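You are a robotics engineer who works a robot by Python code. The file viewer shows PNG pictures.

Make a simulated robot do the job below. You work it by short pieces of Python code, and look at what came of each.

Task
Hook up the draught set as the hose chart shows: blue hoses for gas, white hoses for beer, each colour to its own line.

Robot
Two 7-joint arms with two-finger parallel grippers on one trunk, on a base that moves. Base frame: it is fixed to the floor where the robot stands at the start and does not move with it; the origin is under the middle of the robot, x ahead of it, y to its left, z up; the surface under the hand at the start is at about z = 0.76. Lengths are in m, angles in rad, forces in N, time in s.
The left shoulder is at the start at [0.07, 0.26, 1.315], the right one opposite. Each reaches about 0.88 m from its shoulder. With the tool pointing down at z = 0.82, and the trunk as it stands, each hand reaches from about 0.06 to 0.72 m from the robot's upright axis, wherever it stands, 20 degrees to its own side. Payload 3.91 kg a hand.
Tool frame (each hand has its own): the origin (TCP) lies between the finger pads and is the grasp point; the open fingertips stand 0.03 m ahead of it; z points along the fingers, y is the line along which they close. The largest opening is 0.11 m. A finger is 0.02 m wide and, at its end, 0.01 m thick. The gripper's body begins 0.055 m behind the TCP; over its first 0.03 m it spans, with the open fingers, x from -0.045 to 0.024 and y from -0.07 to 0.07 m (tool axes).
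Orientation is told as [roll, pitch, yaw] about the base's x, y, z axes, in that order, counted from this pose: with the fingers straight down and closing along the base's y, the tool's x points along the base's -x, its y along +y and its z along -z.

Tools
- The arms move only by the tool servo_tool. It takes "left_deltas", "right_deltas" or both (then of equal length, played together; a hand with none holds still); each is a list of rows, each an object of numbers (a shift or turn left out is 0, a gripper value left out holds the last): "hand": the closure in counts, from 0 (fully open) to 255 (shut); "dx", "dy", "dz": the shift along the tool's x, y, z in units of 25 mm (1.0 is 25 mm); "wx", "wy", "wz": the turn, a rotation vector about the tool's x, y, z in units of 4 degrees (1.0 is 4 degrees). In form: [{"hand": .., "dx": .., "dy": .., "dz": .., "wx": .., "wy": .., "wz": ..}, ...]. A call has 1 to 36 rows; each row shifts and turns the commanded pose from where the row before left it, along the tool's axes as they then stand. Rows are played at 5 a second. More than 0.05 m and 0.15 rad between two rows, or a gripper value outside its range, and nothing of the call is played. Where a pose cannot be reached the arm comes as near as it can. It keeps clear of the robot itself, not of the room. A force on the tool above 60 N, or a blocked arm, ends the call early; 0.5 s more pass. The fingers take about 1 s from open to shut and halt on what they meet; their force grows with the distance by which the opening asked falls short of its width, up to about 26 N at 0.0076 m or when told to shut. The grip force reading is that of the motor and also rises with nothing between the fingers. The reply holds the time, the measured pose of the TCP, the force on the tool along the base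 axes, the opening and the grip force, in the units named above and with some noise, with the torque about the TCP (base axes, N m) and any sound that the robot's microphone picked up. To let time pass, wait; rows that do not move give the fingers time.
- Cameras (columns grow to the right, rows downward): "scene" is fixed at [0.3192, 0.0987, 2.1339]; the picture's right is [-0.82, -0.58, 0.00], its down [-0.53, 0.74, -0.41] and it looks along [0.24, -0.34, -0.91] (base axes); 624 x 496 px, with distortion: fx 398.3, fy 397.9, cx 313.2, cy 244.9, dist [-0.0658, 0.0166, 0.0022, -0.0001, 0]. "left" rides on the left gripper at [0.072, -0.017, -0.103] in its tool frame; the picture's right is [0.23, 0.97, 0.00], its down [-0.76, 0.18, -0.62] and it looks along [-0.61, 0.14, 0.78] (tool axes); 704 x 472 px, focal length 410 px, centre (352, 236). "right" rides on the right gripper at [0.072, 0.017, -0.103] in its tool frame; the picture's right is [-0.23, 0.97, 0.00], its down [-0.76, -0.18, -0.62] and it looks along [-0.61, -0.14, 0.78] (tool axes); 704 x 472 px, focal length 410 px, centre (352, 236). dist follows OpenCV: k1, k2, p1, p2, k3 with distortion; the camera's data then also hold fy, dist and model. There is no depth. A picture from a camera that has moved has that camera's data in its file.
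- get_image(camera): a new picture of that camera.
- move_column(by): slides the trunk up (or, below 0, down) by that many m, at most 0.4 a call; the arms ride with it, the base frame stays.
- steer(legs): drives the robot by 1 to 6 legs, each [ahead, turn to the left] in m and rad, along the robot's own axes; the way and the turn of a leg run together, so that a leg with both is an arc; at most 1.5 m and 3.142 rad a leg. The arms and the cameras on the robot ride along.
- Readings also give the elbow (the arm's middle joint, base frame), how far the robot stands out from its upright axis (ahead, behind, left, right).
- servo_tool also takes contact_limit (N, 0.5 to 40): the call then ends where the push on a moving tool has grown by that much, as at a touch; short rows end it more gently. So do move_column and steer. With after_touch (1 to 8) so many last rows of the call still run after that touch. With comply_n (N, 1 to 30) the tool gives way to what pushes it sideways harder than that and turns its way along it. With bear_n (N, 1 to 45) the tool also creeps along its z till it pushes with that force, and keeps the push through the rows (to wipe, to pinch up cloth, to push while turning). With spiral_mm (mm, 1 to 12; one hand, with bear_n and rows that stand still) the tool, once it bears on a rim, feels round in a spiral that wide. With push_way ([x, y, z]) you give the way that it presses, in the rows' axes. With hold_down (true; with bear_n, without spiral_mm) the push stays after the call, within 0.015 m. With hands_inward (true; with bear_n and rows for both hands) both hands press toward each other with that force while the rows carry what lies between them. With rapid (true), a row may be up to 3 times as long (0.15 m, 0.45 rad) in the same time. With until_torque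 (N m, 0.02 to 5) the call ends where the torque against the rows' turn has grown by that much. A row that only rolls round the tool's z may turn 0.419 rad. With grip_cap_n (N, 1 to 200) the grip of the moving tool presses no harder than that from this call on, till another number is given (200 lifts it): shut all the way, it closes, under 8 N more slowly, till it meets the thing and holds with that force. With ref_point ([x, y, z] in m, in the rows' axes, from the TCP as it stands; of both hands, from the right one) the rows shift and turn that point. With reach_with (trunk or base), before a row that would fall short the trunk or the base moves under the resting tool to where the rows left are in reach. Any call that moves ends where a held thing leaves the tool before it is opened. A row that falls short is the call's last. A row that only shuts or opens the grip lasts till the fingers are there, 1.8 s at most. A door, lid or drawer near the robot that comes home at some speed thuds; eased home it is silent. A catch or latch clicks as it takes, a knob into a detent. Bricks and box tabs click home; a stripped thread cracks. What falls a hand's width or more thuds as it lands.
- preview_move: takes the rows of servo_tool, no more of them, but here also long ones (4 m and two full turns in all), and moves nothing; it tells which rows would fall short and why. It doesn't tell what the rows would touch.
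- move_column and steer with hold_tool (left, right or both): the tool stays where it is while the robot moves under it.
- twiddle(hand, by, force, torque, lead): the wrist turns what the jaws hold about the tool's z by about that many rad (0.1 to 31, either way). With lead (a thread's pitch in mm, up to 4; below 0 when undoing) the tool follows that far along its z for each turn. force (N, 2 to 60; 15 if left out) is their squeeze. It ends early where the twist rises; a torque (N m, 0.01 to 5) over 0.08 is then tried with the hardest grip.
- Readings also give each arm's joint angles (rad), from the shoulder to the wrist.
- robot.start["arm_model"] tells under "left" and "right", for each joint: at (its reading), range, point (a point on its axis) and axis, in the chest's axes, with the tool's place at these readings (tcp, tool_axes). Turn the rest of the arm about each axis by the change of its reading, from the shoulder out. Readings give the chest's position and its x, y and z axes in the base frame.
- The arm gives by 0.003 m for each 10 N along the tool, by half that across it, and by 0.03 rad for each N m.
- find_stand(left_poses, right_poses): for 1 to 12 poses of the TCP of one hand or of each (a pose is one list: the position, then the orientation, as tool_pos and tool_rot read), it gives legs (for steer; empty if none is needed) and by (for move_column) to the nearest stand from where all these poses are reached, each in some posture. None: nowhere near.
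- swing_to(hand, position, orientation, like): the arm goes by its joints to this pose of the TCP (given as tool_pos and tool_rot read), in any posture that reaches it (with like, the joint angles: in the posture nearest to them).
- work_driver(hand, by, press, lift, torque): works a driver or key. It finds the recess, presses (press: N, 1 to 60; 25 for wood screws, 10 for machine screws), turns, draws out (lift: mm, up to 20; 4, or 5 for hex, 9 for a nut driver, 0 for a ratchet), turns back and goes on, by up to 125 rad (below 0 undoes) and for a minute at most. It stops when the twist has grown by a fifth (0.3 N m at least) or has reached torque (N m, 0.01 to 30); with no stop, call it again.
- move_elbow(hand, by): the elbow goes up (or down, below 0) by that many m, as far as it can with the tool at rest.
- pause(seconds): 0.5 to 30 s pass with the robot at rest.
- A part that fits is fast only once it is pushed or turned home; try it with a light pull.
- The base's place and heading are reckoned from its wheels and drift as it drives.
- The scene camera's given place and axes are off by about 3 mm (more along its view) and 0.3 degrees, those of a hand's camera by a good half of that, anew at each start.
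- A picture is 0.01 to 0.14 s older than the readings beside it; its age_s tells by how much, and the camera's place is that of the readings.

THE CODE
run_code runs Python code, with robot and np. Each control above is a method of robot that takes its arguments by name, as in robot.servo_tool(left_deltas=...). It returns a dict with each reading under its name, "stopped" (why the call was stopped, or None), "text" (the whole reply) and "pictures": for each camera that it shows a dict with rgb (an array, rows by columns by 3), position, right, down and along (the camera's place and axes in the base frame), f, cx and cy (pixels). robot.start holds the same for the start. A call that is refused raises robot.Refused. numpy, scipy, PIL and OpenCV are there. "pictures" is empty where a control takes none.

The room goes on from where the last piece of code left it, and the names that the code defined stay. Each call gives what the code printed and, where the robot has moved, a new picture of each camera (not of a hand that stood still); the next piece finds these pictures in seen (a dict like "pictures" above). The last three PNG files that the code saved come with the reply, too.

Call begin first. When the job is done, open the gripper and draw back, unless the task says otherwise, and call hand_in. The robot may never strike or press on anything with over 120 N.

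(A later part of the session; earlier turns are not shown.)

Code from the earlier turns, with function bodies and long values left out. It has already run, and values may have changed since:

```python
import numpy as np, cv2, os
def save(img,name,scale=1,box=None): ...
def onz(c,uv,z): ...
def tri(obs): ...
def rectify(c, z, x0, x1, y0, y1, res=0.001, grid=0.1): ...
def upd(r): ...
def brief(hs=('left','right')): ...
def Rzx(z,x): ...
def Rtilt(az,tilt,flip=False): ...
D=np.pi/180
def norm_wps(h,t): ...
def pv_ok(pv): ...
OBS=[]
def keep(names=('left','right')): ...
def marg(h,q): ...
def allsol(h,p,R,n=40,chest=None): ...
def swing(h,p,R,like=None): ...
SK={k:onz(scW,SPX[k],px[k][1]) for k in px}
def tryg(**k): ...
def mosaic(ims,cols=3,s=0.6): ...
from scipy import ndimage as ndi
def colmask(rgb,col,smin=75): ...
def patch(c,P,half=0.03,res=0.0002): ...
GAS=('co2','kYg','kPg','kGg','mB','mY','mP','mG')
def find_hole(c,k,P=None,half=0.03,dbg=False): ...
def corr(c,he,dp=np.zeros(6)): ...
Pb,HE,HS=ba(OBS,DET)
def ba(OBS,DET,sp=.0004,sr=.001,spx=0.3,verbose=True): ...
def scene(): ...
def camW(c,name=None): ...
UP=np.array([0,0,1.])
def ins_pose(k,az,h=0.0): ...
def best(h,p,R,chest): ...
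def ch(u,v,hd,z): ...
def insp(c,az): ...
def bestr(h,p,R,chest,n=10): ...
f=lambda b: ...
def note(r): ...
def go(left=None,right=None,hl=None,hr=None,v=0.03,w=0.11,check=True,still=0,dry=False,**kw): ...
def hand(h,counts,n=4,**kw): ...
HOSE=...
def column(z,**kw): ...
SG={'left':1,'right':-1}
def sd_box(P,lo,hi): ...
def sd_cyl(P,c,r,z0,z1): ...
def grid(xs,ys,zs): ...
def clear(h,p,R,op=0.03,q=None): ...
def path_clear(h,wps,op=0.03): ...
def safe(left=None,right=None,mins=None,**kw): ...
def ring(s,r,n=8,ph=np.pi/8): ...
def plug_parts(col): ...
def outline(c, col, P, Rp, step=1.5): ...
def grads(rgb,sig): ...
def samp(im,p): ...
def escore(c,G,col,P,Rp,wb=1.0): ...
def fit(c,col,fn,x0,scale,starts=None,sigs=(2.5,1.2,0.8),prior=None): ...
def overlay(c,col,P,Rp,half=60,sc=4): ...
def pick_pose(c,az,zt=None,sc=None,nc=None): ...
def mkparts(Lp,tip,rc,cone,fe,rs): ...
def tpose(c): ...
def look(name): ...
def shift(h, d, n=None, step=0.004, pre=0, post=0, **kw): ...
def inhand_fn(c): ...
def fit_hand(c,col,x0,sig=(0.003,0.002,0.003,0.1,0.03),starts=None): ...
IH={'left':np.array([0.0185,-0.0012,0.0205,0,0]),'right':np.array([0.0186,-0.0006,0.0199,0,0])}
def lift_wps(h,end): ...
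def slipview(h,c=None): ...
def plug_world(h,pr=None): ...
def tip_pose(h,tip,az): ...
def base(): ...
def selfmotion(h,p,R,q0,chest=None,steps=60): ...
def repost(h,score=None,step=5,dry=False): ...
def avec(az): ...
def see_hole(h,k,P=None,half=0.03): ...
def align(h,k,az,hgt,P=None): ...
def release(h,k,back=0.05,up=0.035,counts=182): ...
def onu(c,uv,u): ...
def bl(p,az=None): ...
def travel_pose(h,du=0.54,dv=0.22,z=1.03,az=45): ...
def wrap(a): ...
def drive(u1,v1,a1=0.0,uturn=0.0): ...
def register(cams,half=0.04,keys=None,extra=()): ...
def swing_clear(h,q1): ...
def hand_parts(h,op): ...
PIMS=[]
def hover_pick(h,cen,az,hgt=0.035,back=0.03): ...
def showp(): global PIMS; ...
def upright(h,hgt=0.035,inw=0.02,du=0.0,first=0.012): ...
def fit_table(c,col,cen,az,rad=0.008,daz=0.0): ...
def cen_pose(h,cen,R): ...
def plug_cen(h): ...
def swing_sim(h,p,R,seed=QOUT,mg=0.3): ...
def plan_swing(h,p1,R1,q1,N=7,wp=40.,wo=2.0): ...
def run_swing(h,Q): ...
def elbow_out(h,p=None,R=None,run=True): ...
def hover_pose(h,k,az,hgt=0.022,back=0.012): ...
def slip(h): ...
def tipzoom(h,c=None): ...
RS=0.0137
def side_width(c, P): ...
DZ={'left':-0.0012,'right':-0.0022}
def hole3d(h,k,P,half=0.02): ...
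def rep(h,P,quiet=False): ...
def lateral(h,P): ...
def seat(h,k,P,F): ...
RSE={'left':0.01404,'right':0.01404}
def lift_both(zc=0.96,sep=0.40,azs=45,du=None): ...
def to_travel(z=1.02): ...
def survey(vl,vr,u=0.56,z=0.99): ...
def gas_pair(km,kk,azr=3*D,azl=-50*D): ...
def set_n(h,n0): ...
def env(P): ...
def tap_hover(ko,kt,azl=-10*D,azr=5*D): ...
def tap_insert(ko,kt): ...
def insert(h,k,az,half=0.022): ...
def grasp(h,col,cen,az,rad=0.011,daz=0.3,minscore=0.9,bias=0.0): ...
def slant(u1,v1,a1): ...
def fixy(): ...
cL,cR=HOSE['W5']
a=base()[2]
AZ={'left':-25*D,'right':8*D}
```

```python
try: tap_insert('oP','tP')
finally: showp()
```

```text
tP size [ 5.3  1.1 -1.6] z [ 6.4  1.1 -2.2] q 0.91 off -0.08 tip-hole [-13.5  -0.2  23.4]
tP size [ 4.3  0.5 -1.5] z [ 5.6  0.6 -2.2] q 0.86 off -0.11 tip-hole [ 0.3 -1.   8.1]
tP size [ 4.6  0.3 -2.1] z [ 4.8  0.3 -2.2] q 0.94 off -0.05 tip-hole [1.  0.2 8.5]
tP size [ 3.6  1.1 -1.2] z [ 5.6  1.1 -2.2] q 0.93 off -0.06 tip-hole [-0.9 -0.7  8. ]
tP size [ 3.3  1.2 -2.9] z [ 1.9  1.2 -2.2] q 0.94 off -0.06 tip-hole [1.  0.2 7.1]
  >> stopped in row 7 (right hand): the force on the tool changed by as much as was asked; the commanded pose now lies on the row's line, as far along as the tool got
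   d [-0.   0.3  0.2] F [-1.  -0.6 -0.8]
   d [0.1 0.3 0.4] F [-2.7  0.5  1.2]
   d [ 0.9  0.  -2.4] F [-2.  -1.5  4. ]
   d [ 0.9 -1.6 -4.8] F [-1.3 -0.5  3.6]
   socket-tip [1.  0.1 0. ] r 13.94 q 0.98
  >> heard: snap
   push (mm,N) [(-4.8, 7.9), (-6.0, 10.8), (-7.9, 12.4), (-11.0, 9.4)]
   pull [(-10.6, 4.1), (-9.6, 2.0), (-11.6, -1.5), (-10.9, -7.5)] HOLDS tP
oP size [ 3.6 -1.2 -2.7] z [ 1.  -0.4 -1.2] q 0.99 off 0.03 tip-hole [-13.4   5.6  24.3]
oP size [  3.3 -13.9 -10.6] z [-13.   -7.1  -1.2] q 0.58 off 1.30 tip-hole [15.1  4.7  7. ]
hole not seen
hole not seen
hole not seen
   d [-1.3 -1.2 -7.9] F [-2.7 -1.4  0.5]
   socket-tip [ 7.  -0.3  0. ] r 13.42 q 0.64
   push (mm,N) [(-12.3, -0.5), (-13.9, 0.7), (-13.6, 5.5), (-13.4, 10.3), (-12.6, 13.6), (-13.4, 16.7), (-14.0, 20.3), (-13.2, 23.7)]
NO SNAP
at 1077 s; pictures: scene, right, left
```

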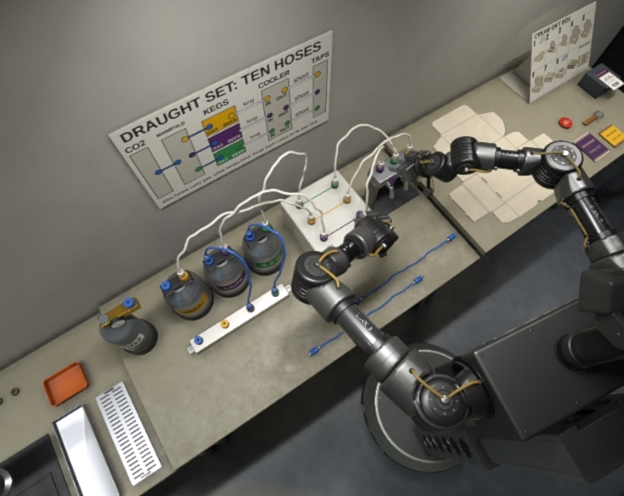

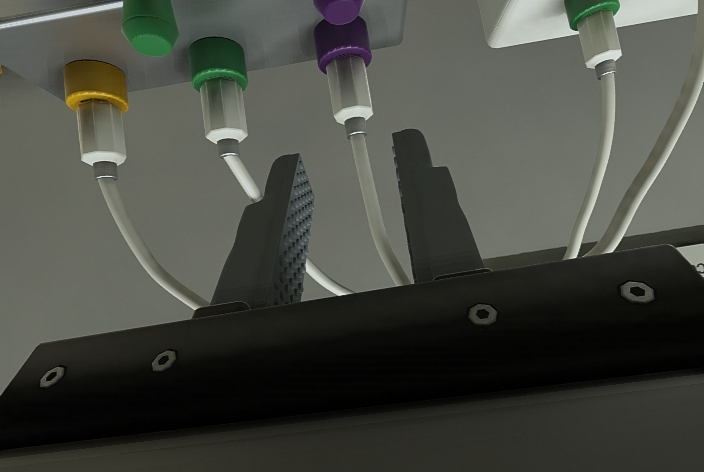

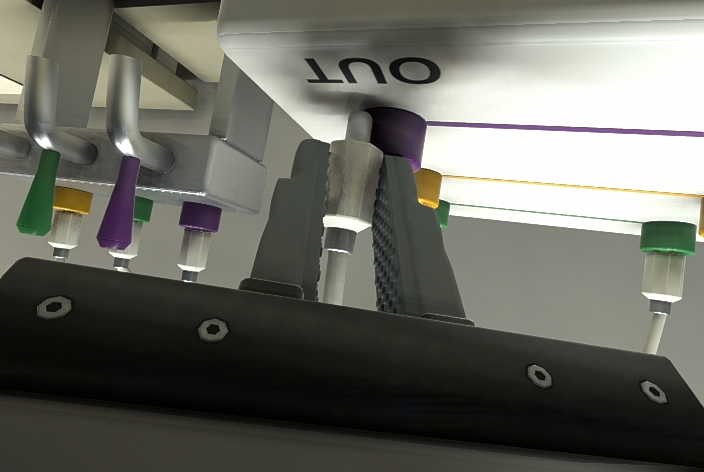

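```python
shift('left',UP*0.018,n=4,post=1); d,F=rep('left',SK['oP'])
shift('left',UP*(0.024-d[2]),step=0.006,post=2); rep('left',SK['oP'])
go(left=hover_pose('left','oP',AZ['left']),v=0.008,still=3)
slip('left')
c=look('left'); o=find_hole(c,'oP',SK['oP']+UP*DZ['left'],0.022,dbg=True); print(o and (o['P']-SK['oP'],o['rad'],o['a'],o['sc']))
if o: PIMS.append(o['im'])
showp()
```

```text
d [-14.7  -8.4 -11.3] F [-0.4 -0.  -0.6]
   d [-14.3  -7.7  24.8] F [ 0.2  0.3 -0.3]
(array([ 0.0022, -0.0015, -0.0012]), np.float64(0.00476345516608021), np.float32(0.9762658), np.float32(0.48390913))
at 1082 s; pictures: scene, left, a.png
```

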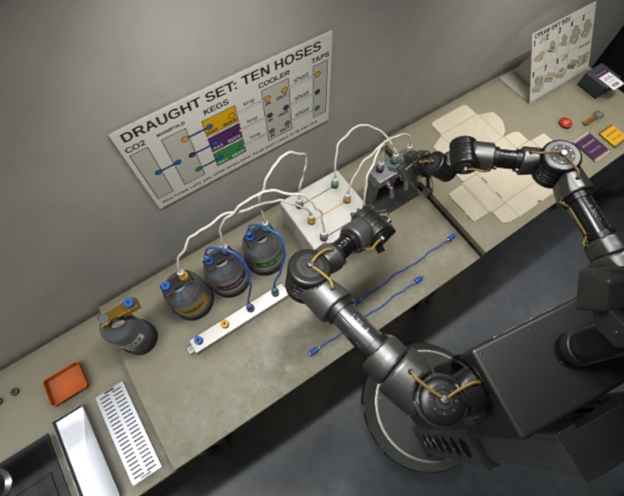

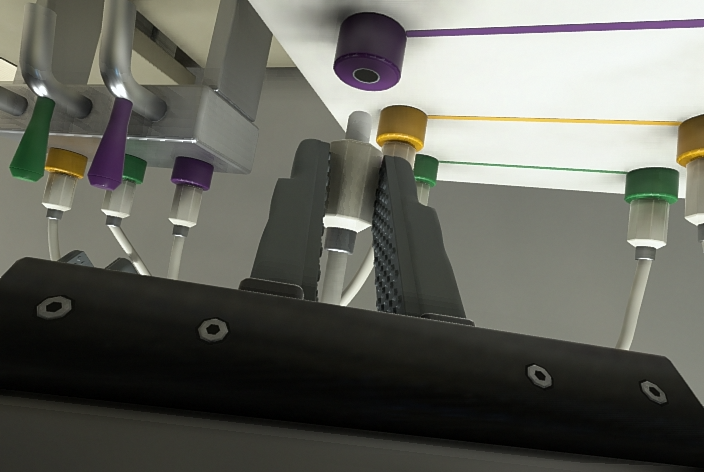

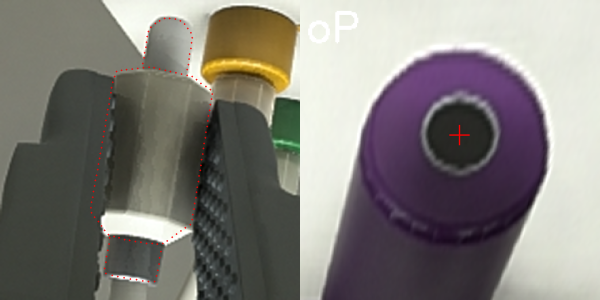

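```python
def hole3d(h,k,P,half=0.02):
    c=look(h); o=find_hole(c,k,P,0.022)
    if o is None: print('hole not seen'); return None
    if abs(o['rad']-(0.0033 if k in GAS else 0.0047))>0.0005 or o['a']<0.8 or np.linalg.norm(o['P']-P)>(0.005 if half<0.02 else 0.016):
        print('rejected',((o['P']-P)*1000).round(1),o['rad'],o['a']); return None
    r,off,qy=side_width(c,o['P']); Ps=c['position']+(o['P']-c['position'])*RSE[h]/r
    r,off,qy=side_width(c,c['position']+(Ps-c['position'])*RS/RSE[h]); Ps=c['position']+(Ps-c['position'])*RS/r
    Pz=onz(c,o['uv'],SK[k][2]+DZ[h])
    good=qy>0.55 and abs(off)<0.0005 and np.linalg.norm(Ps-Pz)<0.006
    Pf=0.8*Ps+0.2*Pz if good else Pz
    print(k,'size',((Ps-SK[k])*1000).round(1),'z',((Pz-SK[k])*1000).round(1),'q %.2f off %.2f'%(qy,off*1000),'tip-hole',((plug_world(h)[0]-Pf)*1000).round(1))
    return Pf
try:
    ok,P=insert('left','oP',AZ['left'])
    if ok: release('left','oP',back=0.05,up=0.05)
finally: showp()
```

```text
oP size [ 1.8 -1.4 -1. ] z [ 2.2 -1.5 -1.2] q 0.99 off 0.04 tip-hole [-14.2   5.4  23.6]
rejected [-20.1  -2.4   0. ] 0.0032588007421673467 0.6863572
hole not seen
hole not seen
hole not seen
  >> stopped in row 9 (left hand): the force on the tool changed by as much as was asked; the commanded pose now lies on the row's line, as far along as the tool got
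   d [-0.1  0.5 -2.9] F [-2.4  1.  -1.1]
   d [-0.3  0.2 -2.2] F [-1.7  2.5  2.1]
   d [ 0.2  0.5 -5.5] F [-0.2  2.   4.6]
   socket-tip [0.5 0.1 0. ] r 13.99 q 0.97
  >> heard: snap
   push (mm,N) [(-6.7, 3.9), (-8.4, 7.1), (-9.9, 12.1), (-13.6, 9.2)]
   pull [(-12.9, 3.2), (-13.8, -2.7), (-12.7, -7.0)] HOLDS oP
at 1107 s; pictures: scene, left
```

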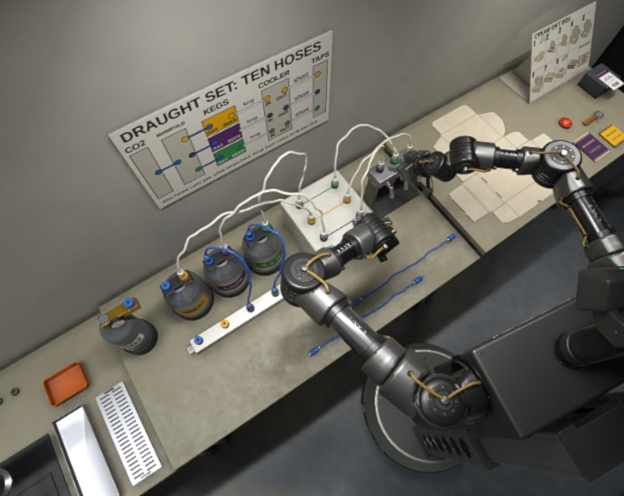

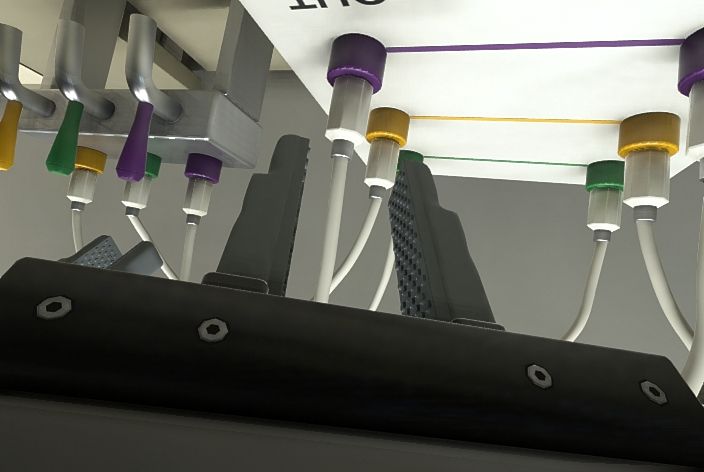

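```python
safe(left=[([0.60,-0.22,1.04],Rtilt(-25*D,45*D)),([0.57,-0.18,1.03],Rtilt(-40*D,45*D))],right=[([0.69,-0.46,1.08],Rtilt(8*D,45*D)),([0.57,-0.55,1.04],Rtilt(20*D,45*D))],mins=dict(finger=0.004))
column(1.33)
slant(-0.06,-0.345,0.0); drive(0.0,base()[1],0.0)
sc=scene(); save(rectify(sc,0.77,0.35,0.75,-0.7,0.3,0.001),'b.png')
cL,cR=HOSE['B2']; cR=(0.522,-0.587)
safe(left=([0.52,-0.07,0.93],Rtilt(-70*D,10*D)),right=([0.52,-0.62,0.93],Rtilt(70*D,10*D)),still=2)
ex=[]
for h,cn in (('left',cL),('right',cR)):
    c=look(h); x,s,im=fit_table(c,'B',cn,SG[h]*90*D,0.02,0.0); print(h,x[:2],x[2]/D,s); PIMS.append(im); ex.append((x[:2],cn))
showp()
```

```text
base [-0.058 -0.343 -0.006] None
base [-0.004 -0.346  0.   ]
left [ 0.5121 -0.1275] 87.8866009094707 1.1933844988323397
right [ 0.5249 -0.5815] -85.73674488459702 1.1801715230848755
at 1121 s; pictures: scene, right, left, b.png, a.png
```

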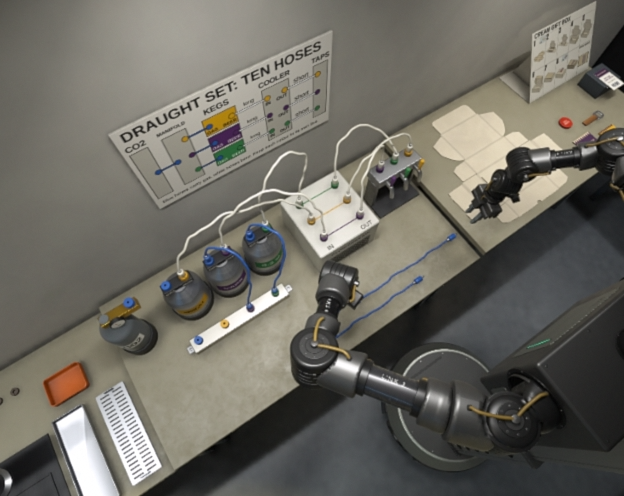

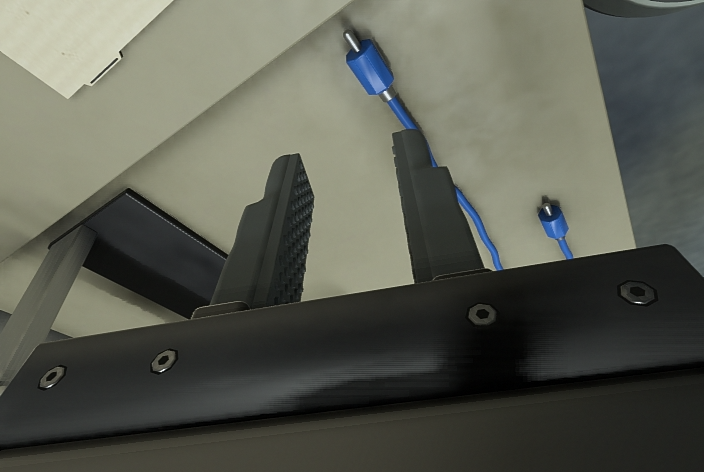

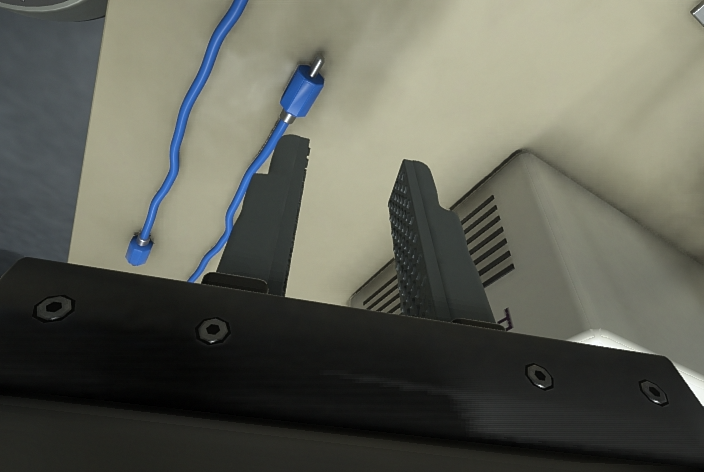

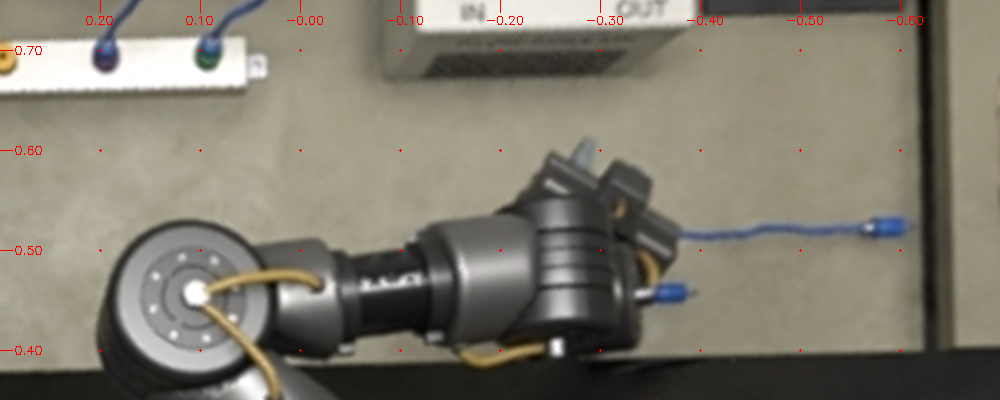

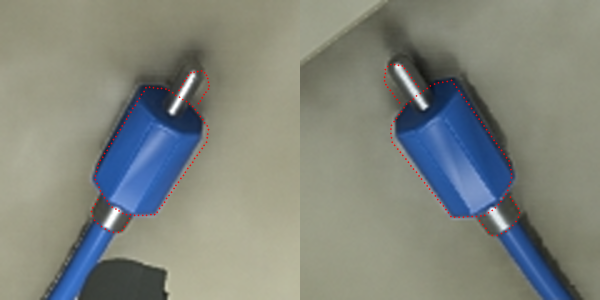

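```python
column(1.315)
cL=(0.512,-0.1275); cR=(0.525,-0.5815)
try:
    hover_pick('right',cR,-88*D); brief(('right',))
    grasp('right','B',cR,-88*D)
    upright('right')
    hover_pick('left',cL,90*D); brief(('left',))
    grasp('left','B',cL,90*D); fixy()
finally: showp()
upright('left')
lift_both(0.97,0.27,du=0.53)
a=base()[2]
safe(left=cen_pose('left',bl([0.52,0.135,1.0]),Rtilt(a-40*D,45*D)),right=cen_pose('right',bl([0.52,-0.135,1.0]),Rtilt(a+40*D,45*D)),v=0.02,w=0.08)
drive(-0.02,0.33,0.0,uturn=-0.0); brief()
```

```text
right p [ 0.5252 -0.5617  0.8235] z [ 0.017 -0.708 -0.706] x [ 0.026 -0.706  0.708] F [ 0.3 -0.3  0.1] open 0.032 gf 0.2 q [ 1.23 -0.23 -2.47  0.76 -1.48 -0.03  1.14] elb [ 0.4  -0.5   1.17]
t 1124.8 stopped None chest z 1.3159
right plug [ 0.5232 -0.5835] -88.6 score 1.17
right plug [ 0.5241 -0.5824] -83.7 score 0.94
  >> stopped in row 10 (right hand): the force on the tool changed by as much as was asked; the commanded pose now lies on the row's line, as far along as the tool got
touch dz mm -1.1 True
in hand [ 0.0206 -0.0005  0.0199] [1.     0.0028 0.0071] opening 0.0177 score 0.97
left p [ 0.5105 -0.1483  0.8234] z [-0.001  0.708 -0.706] x [0.004 0.706 0.708] F [-0.2  0.3 -0.6] open 0.0317 gf 0.1 q [ 1.23 -0.28 -2.51  0.78 -1.48  0.05  1.22] elb [ 0.4  -0.21  1.17]
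t 1138.1 stopped None chest z 1.3139
left plug [ 0.5114 -0.1276] 89.5 score 1.31
left plug [ 0.5112 -0.1263] 89.4 score 1.24
  >> stopped in row 9 (left hand): the force on the tool changed by as much as was asked; the commanded pose now lies on the row's line, as far along as the tool got
touch dz mm -0.1 True
in hand [ 0.019  -0.0008  0.0199] [ 0.9999 -0.0142  0.0017] opening 0.0179 score 1.08
{'left': array([ 1.39,  0.36, -2.09,  1.48, -0.98, -0.12,  1.11]), 'right': array([ 1.38,  0.41, -2.05,  1.44, -0.99, -0.1 ,  0.93])}
base [-0.009  0.323  0.005]
left p [0.4939 0.4749 1.0186] z [ 0.542 -0.452 -0.709] x [-0.54   0.459 -0.705] F [ 0.2 -0.2  0.2] open 0.0179 gf 26.3 q [ 1.38  0.81 -1.76  2.2  -0.6  -0.68  1.85] elb [0.33 0.84 1.26]
right p [0.4924 0.1766 1.0227] z [ 0.543  0.451 -0.708] x [-0.542 -0.456 -0.706] F [ 0.   0.5 -0.9] open 0.0177 gf 26.5 q [ 1.36  0.82 -1.7   2.22 -0.65 -0.7   1.88] elb [ 0.34 -0.19  1.25]
t 1165.2 stopped None chest z 1.3149
at 1165 s; pictures: scene, right, left, a.png
```

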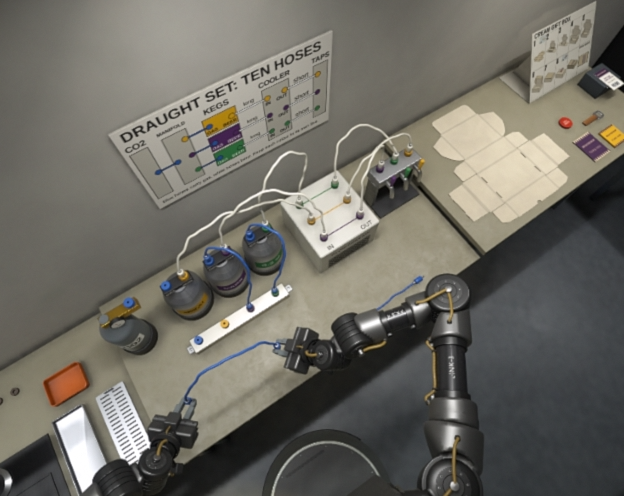

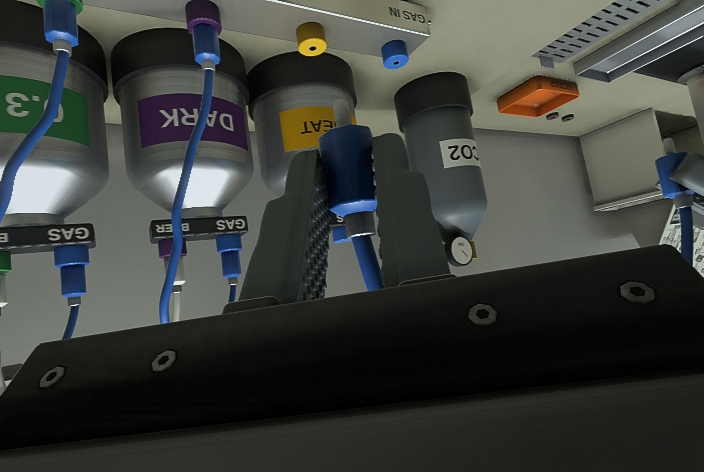

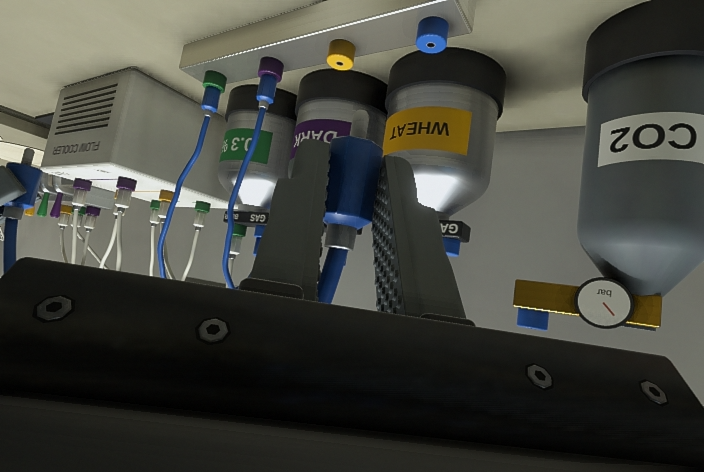

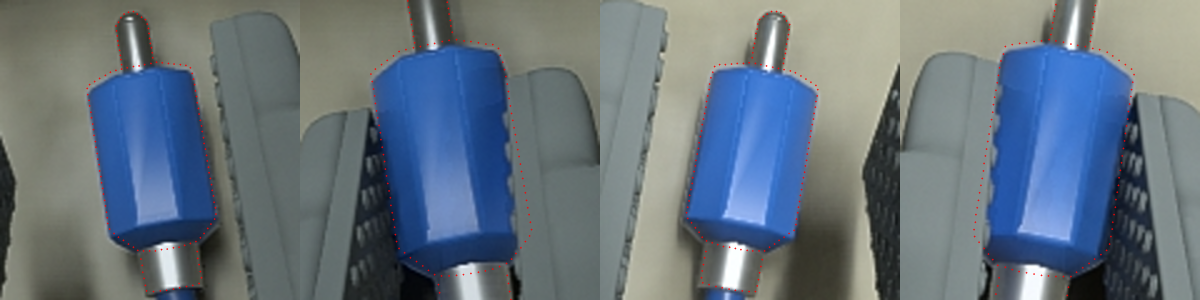

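```python
register([look('left'),look('right')])
c4=corr(OBS[4],HE['left']); cl=look('left')
o4=find_hole(c4,'co2'); r,off,qy=side_width(c4,o4['P']); print(o4['P'],r,qy,c4['position']+(o4['P']-c4['position'])*0.01404/r)
print('socket top',tri([(c4,o4['uv']),(cl,(532.5,327.5))]))
print('gauge',tri([(corr(OBS[2],HE['left']),(645,195)),(cl,(604,302))]))
save(rectify(c4,1.039,0.72,0.88,0.42,0.64,0.0003,0.02),'a.png')
```

```text
register ['mB', 'mY', 'mY'] shift mm [-24.3  -0.4] turn deg -0.13 resid [[-0.0, 0.5], [0.2, 0.2], [0.2, -0.7]]
base [-0.033  0.323  0.003]
[0.8034 0.4829 1.053 ] 0.013802448681975662 0.94312793 [0.8064 0.4838 1.0499]
socket top (array([0.8062, 0.4843, 1.0504]), [array([0.9, 0.6]), array([-0.6, -0.3])])
gauge (array([0.7765, 0.5419, 1.0182]), [array([0.3, 0.4]), array([-0.3, -0.4])])
at 1165 s; pictures: a.png
```

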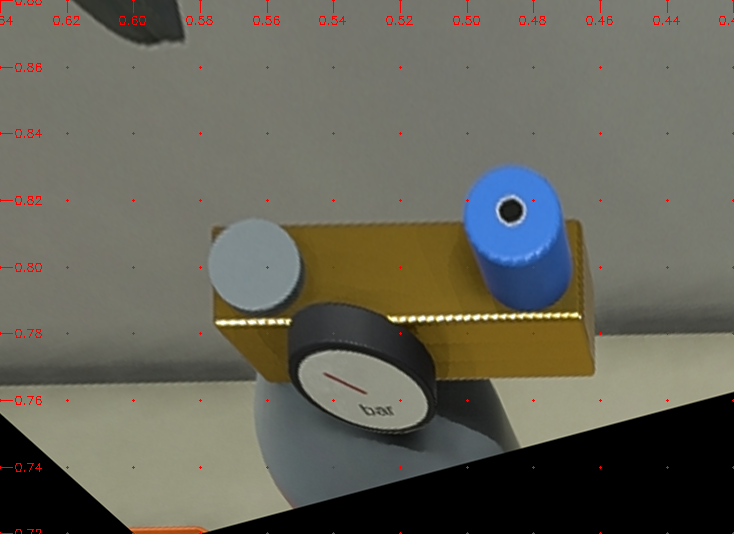

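```python
SK['co2']=np.array([0.805,0.4836,1.0525])
_env2=env
def env(P):
    o=_env2(P)
    o['co2']=np.minimum.reduce([sd_cyl(P,(0.803,0.543),0.055,0.7,0.96),sd_cyl(P,(0.803,0.543),0.035,0.7,0.99),sd_box(P,(0.785,0.463,1.0),(0.822,0.58,1.041)),sd_box(P,(0.773,0.518,0.995),(0.79,0.565,1.042)),sd_cyl(P,SK['co2'],0.014,1.0,1.052)])
    return o
def hand_parts(h,op):
    s=-1 if h=='left' else 1; o=op/2
    f=np.r_[grid((-0.01,0.01),(-o-0.01,-o,o,o+0.01),(0.03,0.015,0)),grid((-0.011,0.011),(-o-0.018,-o,o,o+0.018),(-0.005,-0.03,-0.055))]
    b=np.r_[grid((-0.026,-0.013,0,0.012,0.024),np.linspace(-0.07,0.07,7),(-0.055,-0.07,-0.085)),grid((-0.045,),(-0.025,0,0.025),(-0.055,-0.085))]
    cam=np.array([0.072,0.017*s,-0.103])+grid((-0.018,0,0.018),(-0.018,0,0.018),(-0.018,0,0.018))
    w=np.array([[0,0,-0.11],[0,0,-0.15],[0,0,-0.19]])
    return [('finger',f,0),('body',b,0),('cam',cam,0),('wrist',w,0.05)]
for az in (-5,-10,-15): print(az,clear('left',*tip_pose('left',SK['kYg']-UP*0.016,az*D),0.032))
safe(left=cen_pose('left',bl([0.54,0.15,1.03]),Rtilt(-25*D,45*D)),right=cen_pose('right',bl([0.50,-0.07,0.97]),Rtilt(30*D,45*D)),v=0.02,w=0.08)
drive(0.055,base()[1],-5*D); column(1.28,hold_tool='both')
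register([look('left'),look('right')])
AZ={'left':-8*D,'right':3*D}
safe(left=[cen_pose('left',[0.72,0.40,1.07],Rtilt(AZ['left'],45*D)),cen_pose('left',[0.79,0.385,1.065],Rtilt(AZ['left'],45*D)),hover_pose('left','kYg',AZ['left'])],right=cen_pose('right',[0.615,0.255,0.97],Rtilt(25*D,45*D)),v=0.015,w=0.08,still=3,contact_limit=7.0)
slip('left'); slip('right'); showp(); brief()
```

```text
-5 {'finger': (0.002, 'kYg'), 'body': (0.015, 'co2'), 'cam': (0.101, 'co2'), 'wrist': (0.052, 'co2')}
-10 {'finger': (0.002, 'kYg'), 'body': (0.011, 'co2'), 'cam': (0.094, 'co2'), 'wrist': (0.046, 'co2')}
-15 {'finger': (0.002, 'kYg'), 'body': (0.005, 'co2'), 'cam': (0.086, 'co2'), 'wrist': (0.04, 'co2')}
base [ 0.051  0.318 -0.081]
register ['mB', 'mY'] shift mm [ 1.1 -0.2] turn deg -0.12 resid [[-0.2, -0.0], [0.1, 0.0]]
base [ 0.052  0.318 -0.083]
left p [0.7943 0.3882 1.051 ] z [ 0.699 -0.102 -0.708] x [-0.701  0.1   -0.706] F [0.2 0.7 0. ] open 0.0179 gf 25.7 q [ 1.65  0.32 -1.82  1.41 -0.92 -0.55  2.49] elb [0.52 0.63 1.3 ]
right p [0.596  0.2479 0.99  ] z [ 0.643  0.301 -0.705] x [-0.638 -0.299 -0.71 ] F [ 0.2 -0.3 -0.1] open 0.0177 gf 26.1 q [ 1.44  0.34 -1.72  1.98 -0.95 -0.86  2.42] elb [ 0.45 -0.08  1.22]
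t 1180.7 stopped None chest z 1.2771
at 1181 s; pictures: scene, right, left, a.png
```

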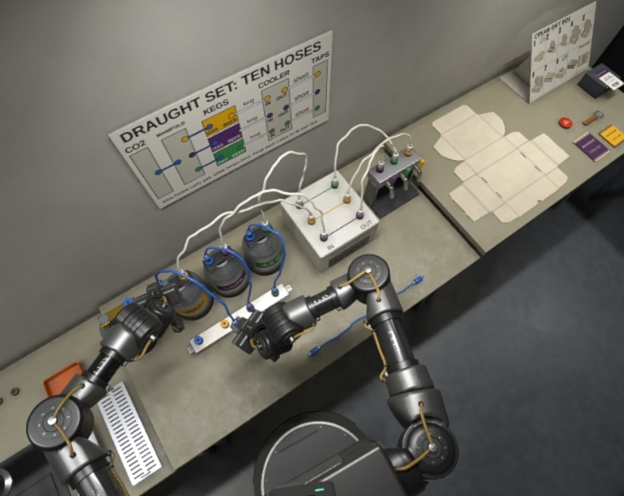

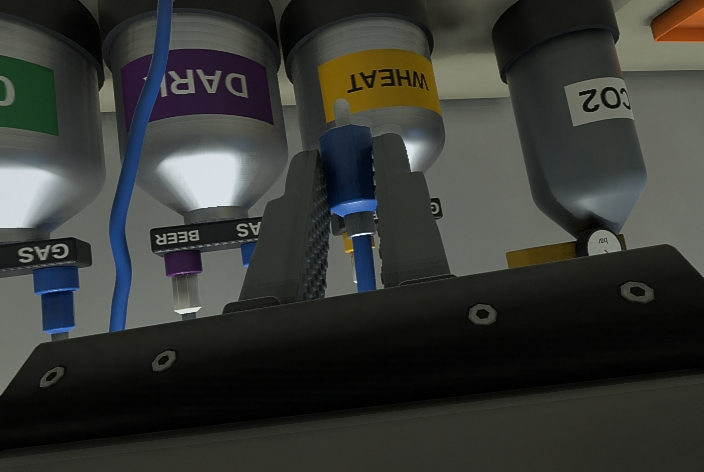

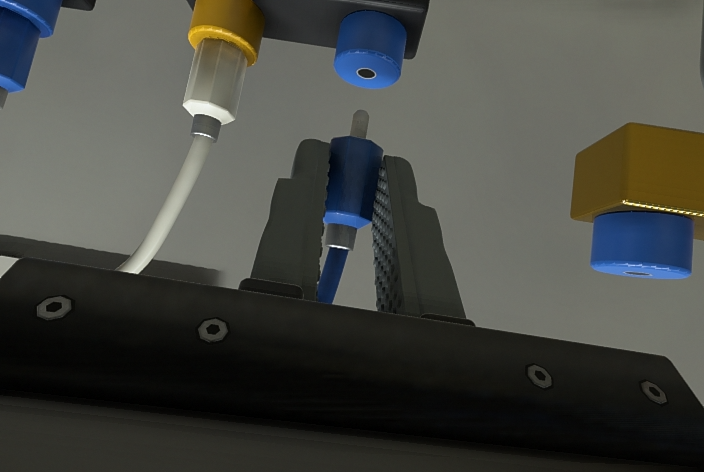

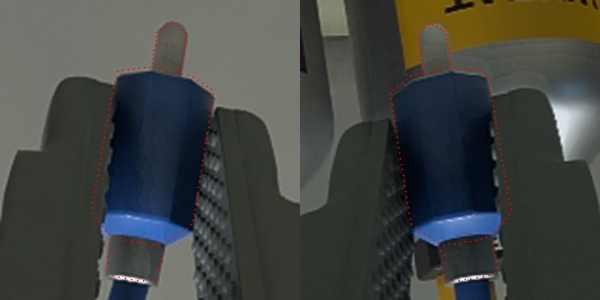

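```python
try:
    ok,P=insert('left','kYg',AZ['left'])
    if ok:
        release('left','kYg',back=0.05,up=0.015)
        safe(left=[([0.72,0.44,1.04],Rtilt(-12*D,45*D)),([0.63,0.53,1.04],Rtilt(-30*D,45*D))],v=0.015,contact_limit=6.0)
finally: showp()
brief()
```

```text
kYg size [ 1.8  0.6 -1.1] z [ 1.9  0.6 -1.2] q 0.91 off 0.02 tip-hole [-15.4   1.1  23.4]
kYg size [ 1.3  0.1 -2.9] z [-2.   0.2 -1.2] q 0.93 off -0.00 tip-hole [1.2 0.5 8.3]
kYg size [ 1.8 -0.3 -1.9] z [ 0.4 -0.3 -1.2] q 0.94 off 0.07 tip-hole [-0.2  0.2  7.7]
  >> stopped in row 11 (left hand): the force on the tool changed by as much as was asked; the commanded pose now lies on the row's line, as far along as the tool got
   d [ 0.2  0.  -4.8] F [-0.4  0.4  0.4]
   socket-tip [0.7 0.3 0. ] r 13.97 q 0.97
  >> heard: snap
   push (mm,N) [(-4.1, 4.0), (-6.3, 4.9), (-7.3, 8.8), (-8.3, 11.5), (-8.5, 12.0), (-12.8, 10.8)]
   pull [(-12.7, 4.4), (-12.7, 2.4), (-14.2, -1.0), (-13.0, -6.8)] HOLDS kYg
left p [0.6304 0.5304 1.0397] z [ 0.617 -0.349 -0.705] x [-0.609  0.355 -0.709] F [-0.1  0.2  0.1] open 0.0319 gf 0.1 q [ 1.56  1.   -1.78  2.15 -0.68 -0.57  2.01] elb [0.4  0.85 1.28]
right p [0.596  0.2474 0.9915] z [ 0.643  0.299 -0.705] x [-0.639 -0.299 -0.709] F [-0.8  0.4 -0.4] open 0.0177 gf 26.4 q [ 1.42  0.34 -1.72  1.96 -0.91 -0.87  2.37] elb [ 0.45 -0.08  1.23]
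t 1213.8 stopped None chest z 1.2879
at 1214 s; pictures: scene, left
```

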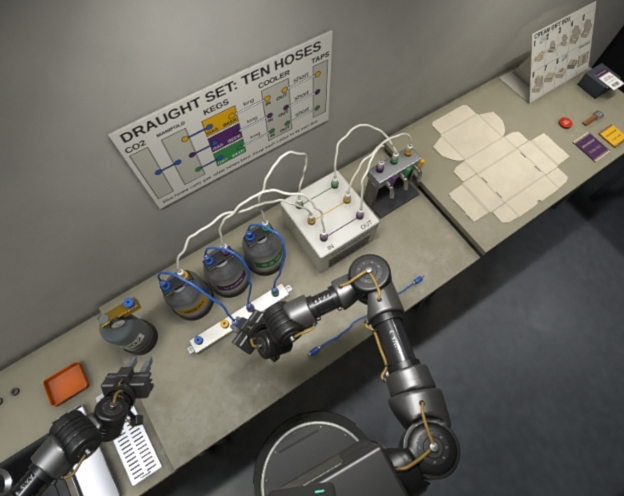

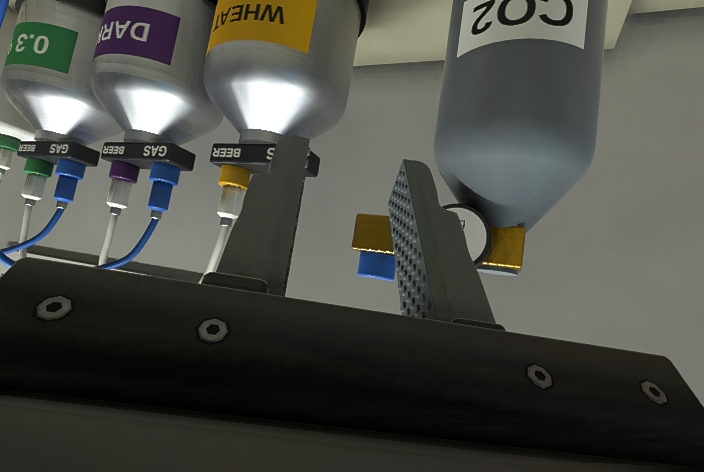

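```python
AZ['right']=3*D
try:
    safe(right=[cen_pose('right',[0.64,0.285,0.91],Rtilt(8*D,45*D)),hover_pose('right','mY',AZ['right'])],v=0.015,w=0.08,still=3,contact_limit=7.0)
    slip('right')
    ok,P=insert('right','mY',AZ['right'])
    if ok: release('right','mY',back=0.07,up=0.03)
finally: showp()
```

```text
mY size [ 5.1  0.8 -4.3] z [ 1.5  1.  -2.2] q 0.93 off 0.07 tip-hole [-15.9  -0.8  23.8]
mY size [ 2.2 -0.4 -2.9] z [ 1.  -0.3 -2.2] q 0.87 off -0.10 tip-hole [0.4 0.4 7.7]
  >> stopped in row 11 (right hand): the force on the tool changed by as much as was asked; the commanded pose now lies on the row's line, as far along as the tool got
   d [ 1.2  1.7 -5.3] F [-0.5  0.1 -1.6]
   socket-tip [-0.2  0.5 -0. ] r 14.06 q 0.88
  >> heard: snap
   push (mm,N) [(-5.2, 2.3), (-7.2, 5.5), (-9.0, 9.4), (-9.1, 11.8), (-12.8, 9.2)]
   pull [(-12.1, 2.5), (-13.5, -2.0), (-12.3, -8.8)] HOLDS mY
at 1242 s; pictures: scene, right, a.png
```

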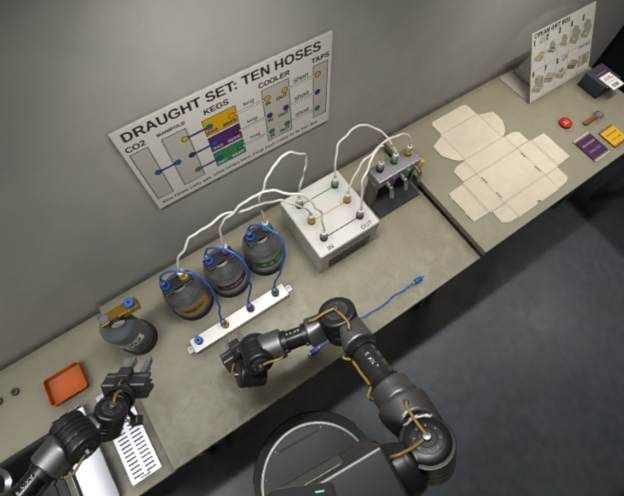

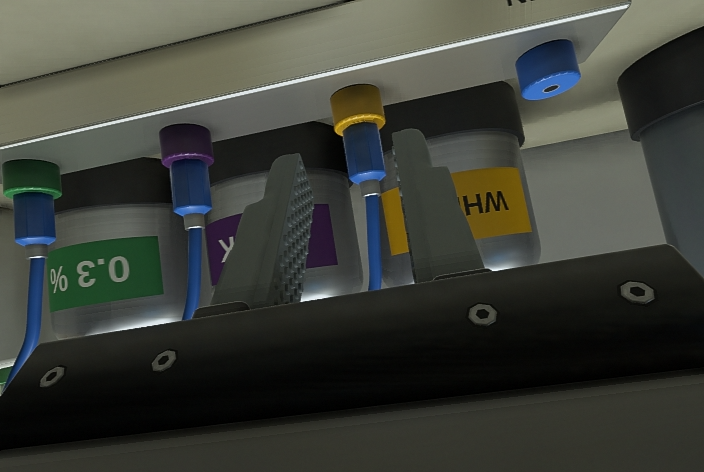

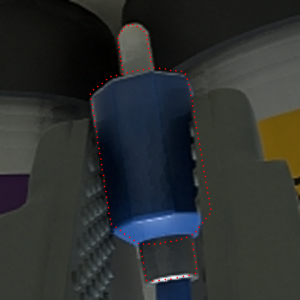

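```python
safe(right=([0.55,0.22,0.95],Rtilt(15*D,45*D)))
column(1.33); to_travel()
sc=scene()
def scene_plug(sc,guess):
    im,f=patch(sc,np.array([guess[0],guess[1],0.772]),0.02,0.0005); w=np.clip(im[...,2].astype(float)-im[...,0]-25,0,None)
    w=w*ndi.binary_opening(w>0.3*w.max(),iterations=12); r,cc=ndi.center_of_mass(w); return f(r,cc)[:2]
cL=scene_plug(sc,HOSE['B4'][0]); print(cL)
drive(-0.03,-0.142,0.0)
cR=scene_plug(sc,HOSE['B4'][1]); print(cR)
safe(left=([0.46,0.145,0.93],Rtilt(-70*D,10*D)),right=([0.46,-0.42,0.93],Rtilt(70*D,10*D)),still=2)
ex=[]
for h,cn in (('left',cL),('right',cR)):
    c=look(h); x,s,im=fit_table(c,'B',cn,SG[h]*90*D,0.032,0.0); print(h,x[:2],x[2]/D,s); PIMS.append(im); ex.append((x[:2],cn))
showp()
```

```text
[0.4475 0.0857]
base [-0.01  -0.136  0.003]
scipy/ndimage/_measurements.py:1550: RuntimeWarning: invalid value encountered in scalar divide
  results = [sum_labels(input * grids[dir].astype(float), labels, index) / normalizer
[nan nan]
left [0.4594 0.0926] 89.80962860762972 1.2525976431022137
code24:53: RuntimeWarning: invalid value encountered in cast
  p,n,ids=outline(c,col,P,Rp); m=proj(c,P).astype(int)
code24:54: RuntimeWarning: overflow encountered in scalar subtract
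  x0,y0=m[0]-half,m[1]-half
code24:56: RuntimeWarning: overflow encountered in scalar add
  im=cv2.resize(big[y0+200:y0+200+2*half,x0+200:x0+200+2*half],None,fx=sc,fy=sc,interpolation=cv2.INTER_CUBIC)
Traceback (most recent call last):
  File "code103", line 14, in <module>
    c=look(h); x,s,im=fit_table(c,'B',cn,SG[h]*90*D,0.032,0.0); print(h,x[:2],x[2]/D,s); PIMS.append(im); ex.append((x[:2],cn))
                      ~~~~~~~~~^^^^^^^^^^^^^^^^^^^^^^^^^^^^^^^
  File "code50", line 10, in fit_table
    return x,s,overlay(c,col,*fn(x))
               ~~~~~~~^^^^^^^^^^^^^^
  File "code24", line 56, in overlay
    im=cv2.resize(big[y0+200:y0+200+2*half,x0+200:x0+200+2*half],None,fx=sc,fy=sc,interpolation=cv2.INTER_CUBIC)
cv2.error: OpenCV(4.12.0) /io/opencv/modules/imgproc/src/resize.cpp:4208: error: (-215:Assertion failed) !ssize.empty() in function 'resize'
at 1260 s; pictures: scene, right, left
```

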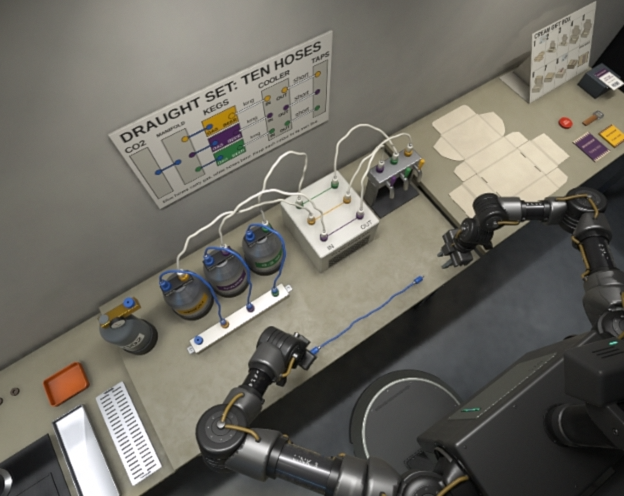

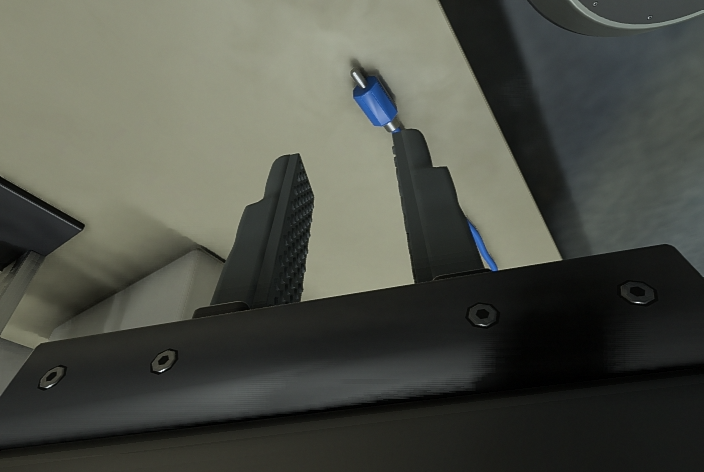

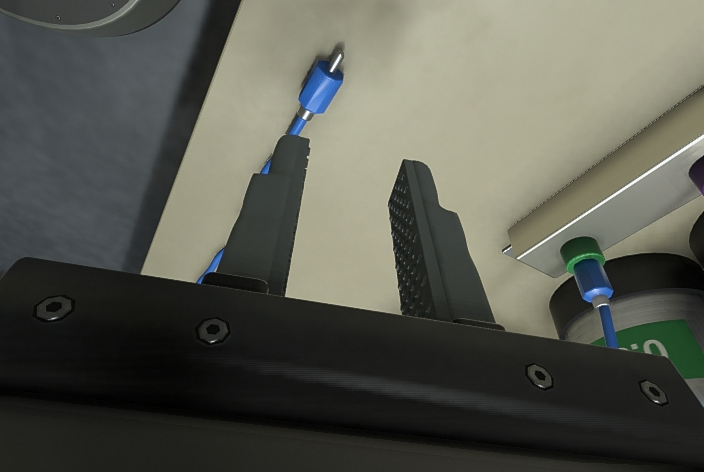

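```python
cR=scene_plug(scene(),HOSE['B4'][1]); print(cR)
if not np.isfinite(cR).all(): cR=np.array(HOSE['B4'][1])
x,s,im=fit_table(look('right'),'B',cR,-90*D,0.032,0.0); print(x,s); ex.append((x[:2],cR)); PIMS.clear()
register([],extra=ex); look('left'); look('right')
try:
    hover_pick('right',cR,-88*D); brief(('right',))
    grasp('right','B',cR,-88*D)
    upright('right')
    hover_pick('left',cL,90*D); brief(('left',))
    grasp('left','B',cL,90*D,rad=0.014); fixy()
finally: showp()
upright('left')
lift_both(0.97,0.27,du=0.51)
a=base()[2]
safe(left=cen_pose('left',bl([0.52,0.135,1.0]),Rtilt(a-40*D,45*D)),right=cen_pose('right',bl([0.52,-0.135,1.0]),Rtilt(a+40*D,45*D)),v=0.02,w=0.08)
drive(-0.02,0.41,0.0); register([look('left'),look('right')]); brief()
```

```text
[ 0.4576 -0.3701]
[ 0.4734 -0.3621 -1.4989] 1.1997776029683198
register ['x', 'x'] shift mm [-13.7  -3.4] turn deg -0.48 resid [[0.1, -0.4], [0.2, 0.6]]
base [-0.024 -0.14  -0.008]
right p [ 0.4551 -0.3506  0.8248] z [ 0.022 -0.702 -0.712] x [ 0.027 -0.711  0.703] F [-0.3  0.3  0.4] open 0.0317 gf 0.1 q [ 1.24 -0.22 -2.48  1.02 -1.46 -0.04  1.37] elb [ 0.39 -0.3   1.19]
t 1263.2 stopped None chest z 1.3291
right plug [ 0.4561 -0.3685] -85.7 score 1.04
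right plug [ 0.4583 -0.3683] -85.9 score 0.98
  >> stopped in row 9 (right hand): the force on the tool changed by as much as was asked; the commanded pose now lies on the row's line, as far along as the tool got
touch dz mm -1.0 True
in hand [ 0.0202 -0.0008  0.0198] [0.9999 0.0102 0.0006] opening 0.0176 score 1.02
left p [0.447  0.0663 0.825 ] z [ 0.003  0.703 -0.712] x [0.001 0.712 0.703] F [ 1.  -1.   0.3] open 0.0319 gf 0.1 q [ 1.25 -0.21 -2.48  1.06 -1.47 -0.03  1.44] elb [0.39 0.02 1.19]
t 1276.2 stopped None chest z 1.3302
left plug [0.4473 0.0907] 90.2 score 1.27
left plug [0.4483 0.0902] 90.1 score 1.24
  >> stopped in row 9 (left hand): the force on the tool changed by as much as was asked; the commanded pose now lies on the row's line, as far along as the tool got
touch dz mm 0.6 True
in hand [ 0.0189 -0.0008  0.0202] [ 0.9998 -0.0194 -0.005 ] opening 0.018 score 1.09
{'left': array([ 1.34,  0.43, -2.11,  1.61, -0.94, -0.23,  1.17]), 'right': array([ 1.36,  0.39, -2.13,  1.56, -0.93, -0.19,  1.08])}
base [ 0.014  0.407 -0.007]
register ['mB', 'mB'] shift mm [-18.4   1.5] turn deg 0.21 resid [[-1.1, -0.3], [1.7, 0.2]]
base [-0.005  0.409 -0.003]
left p [0.4972 0.5572 1.0181] z [ 0.54  -0.455 -0.709] x [-0.538  0.461 -0.706] F [ 0.3 -0.2 -0.9] open 0.018 gf 26.0 q [ 1.35  0.81 -1.78  2.18 -0.54 -0.69  1.8 ] elb [0.34 0.92 1.26]
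right p [0.4966 0.2628 1.0205] z [ 0.548  0.451 -0.705] x [-0.543 -0.449 -0.71 ] F [ 0.1 -0.8 -0.9] open 0.0176 gf 26.0 q [ 1.36  0.8  -1.78  2.2  -0.55 -0.71  1.83] elb [ 0.34 -0.1   1.26]
t 1302.1 stopped None chest z 1.3268
at 1302 s; pictures: scene, right, left, a.png
```

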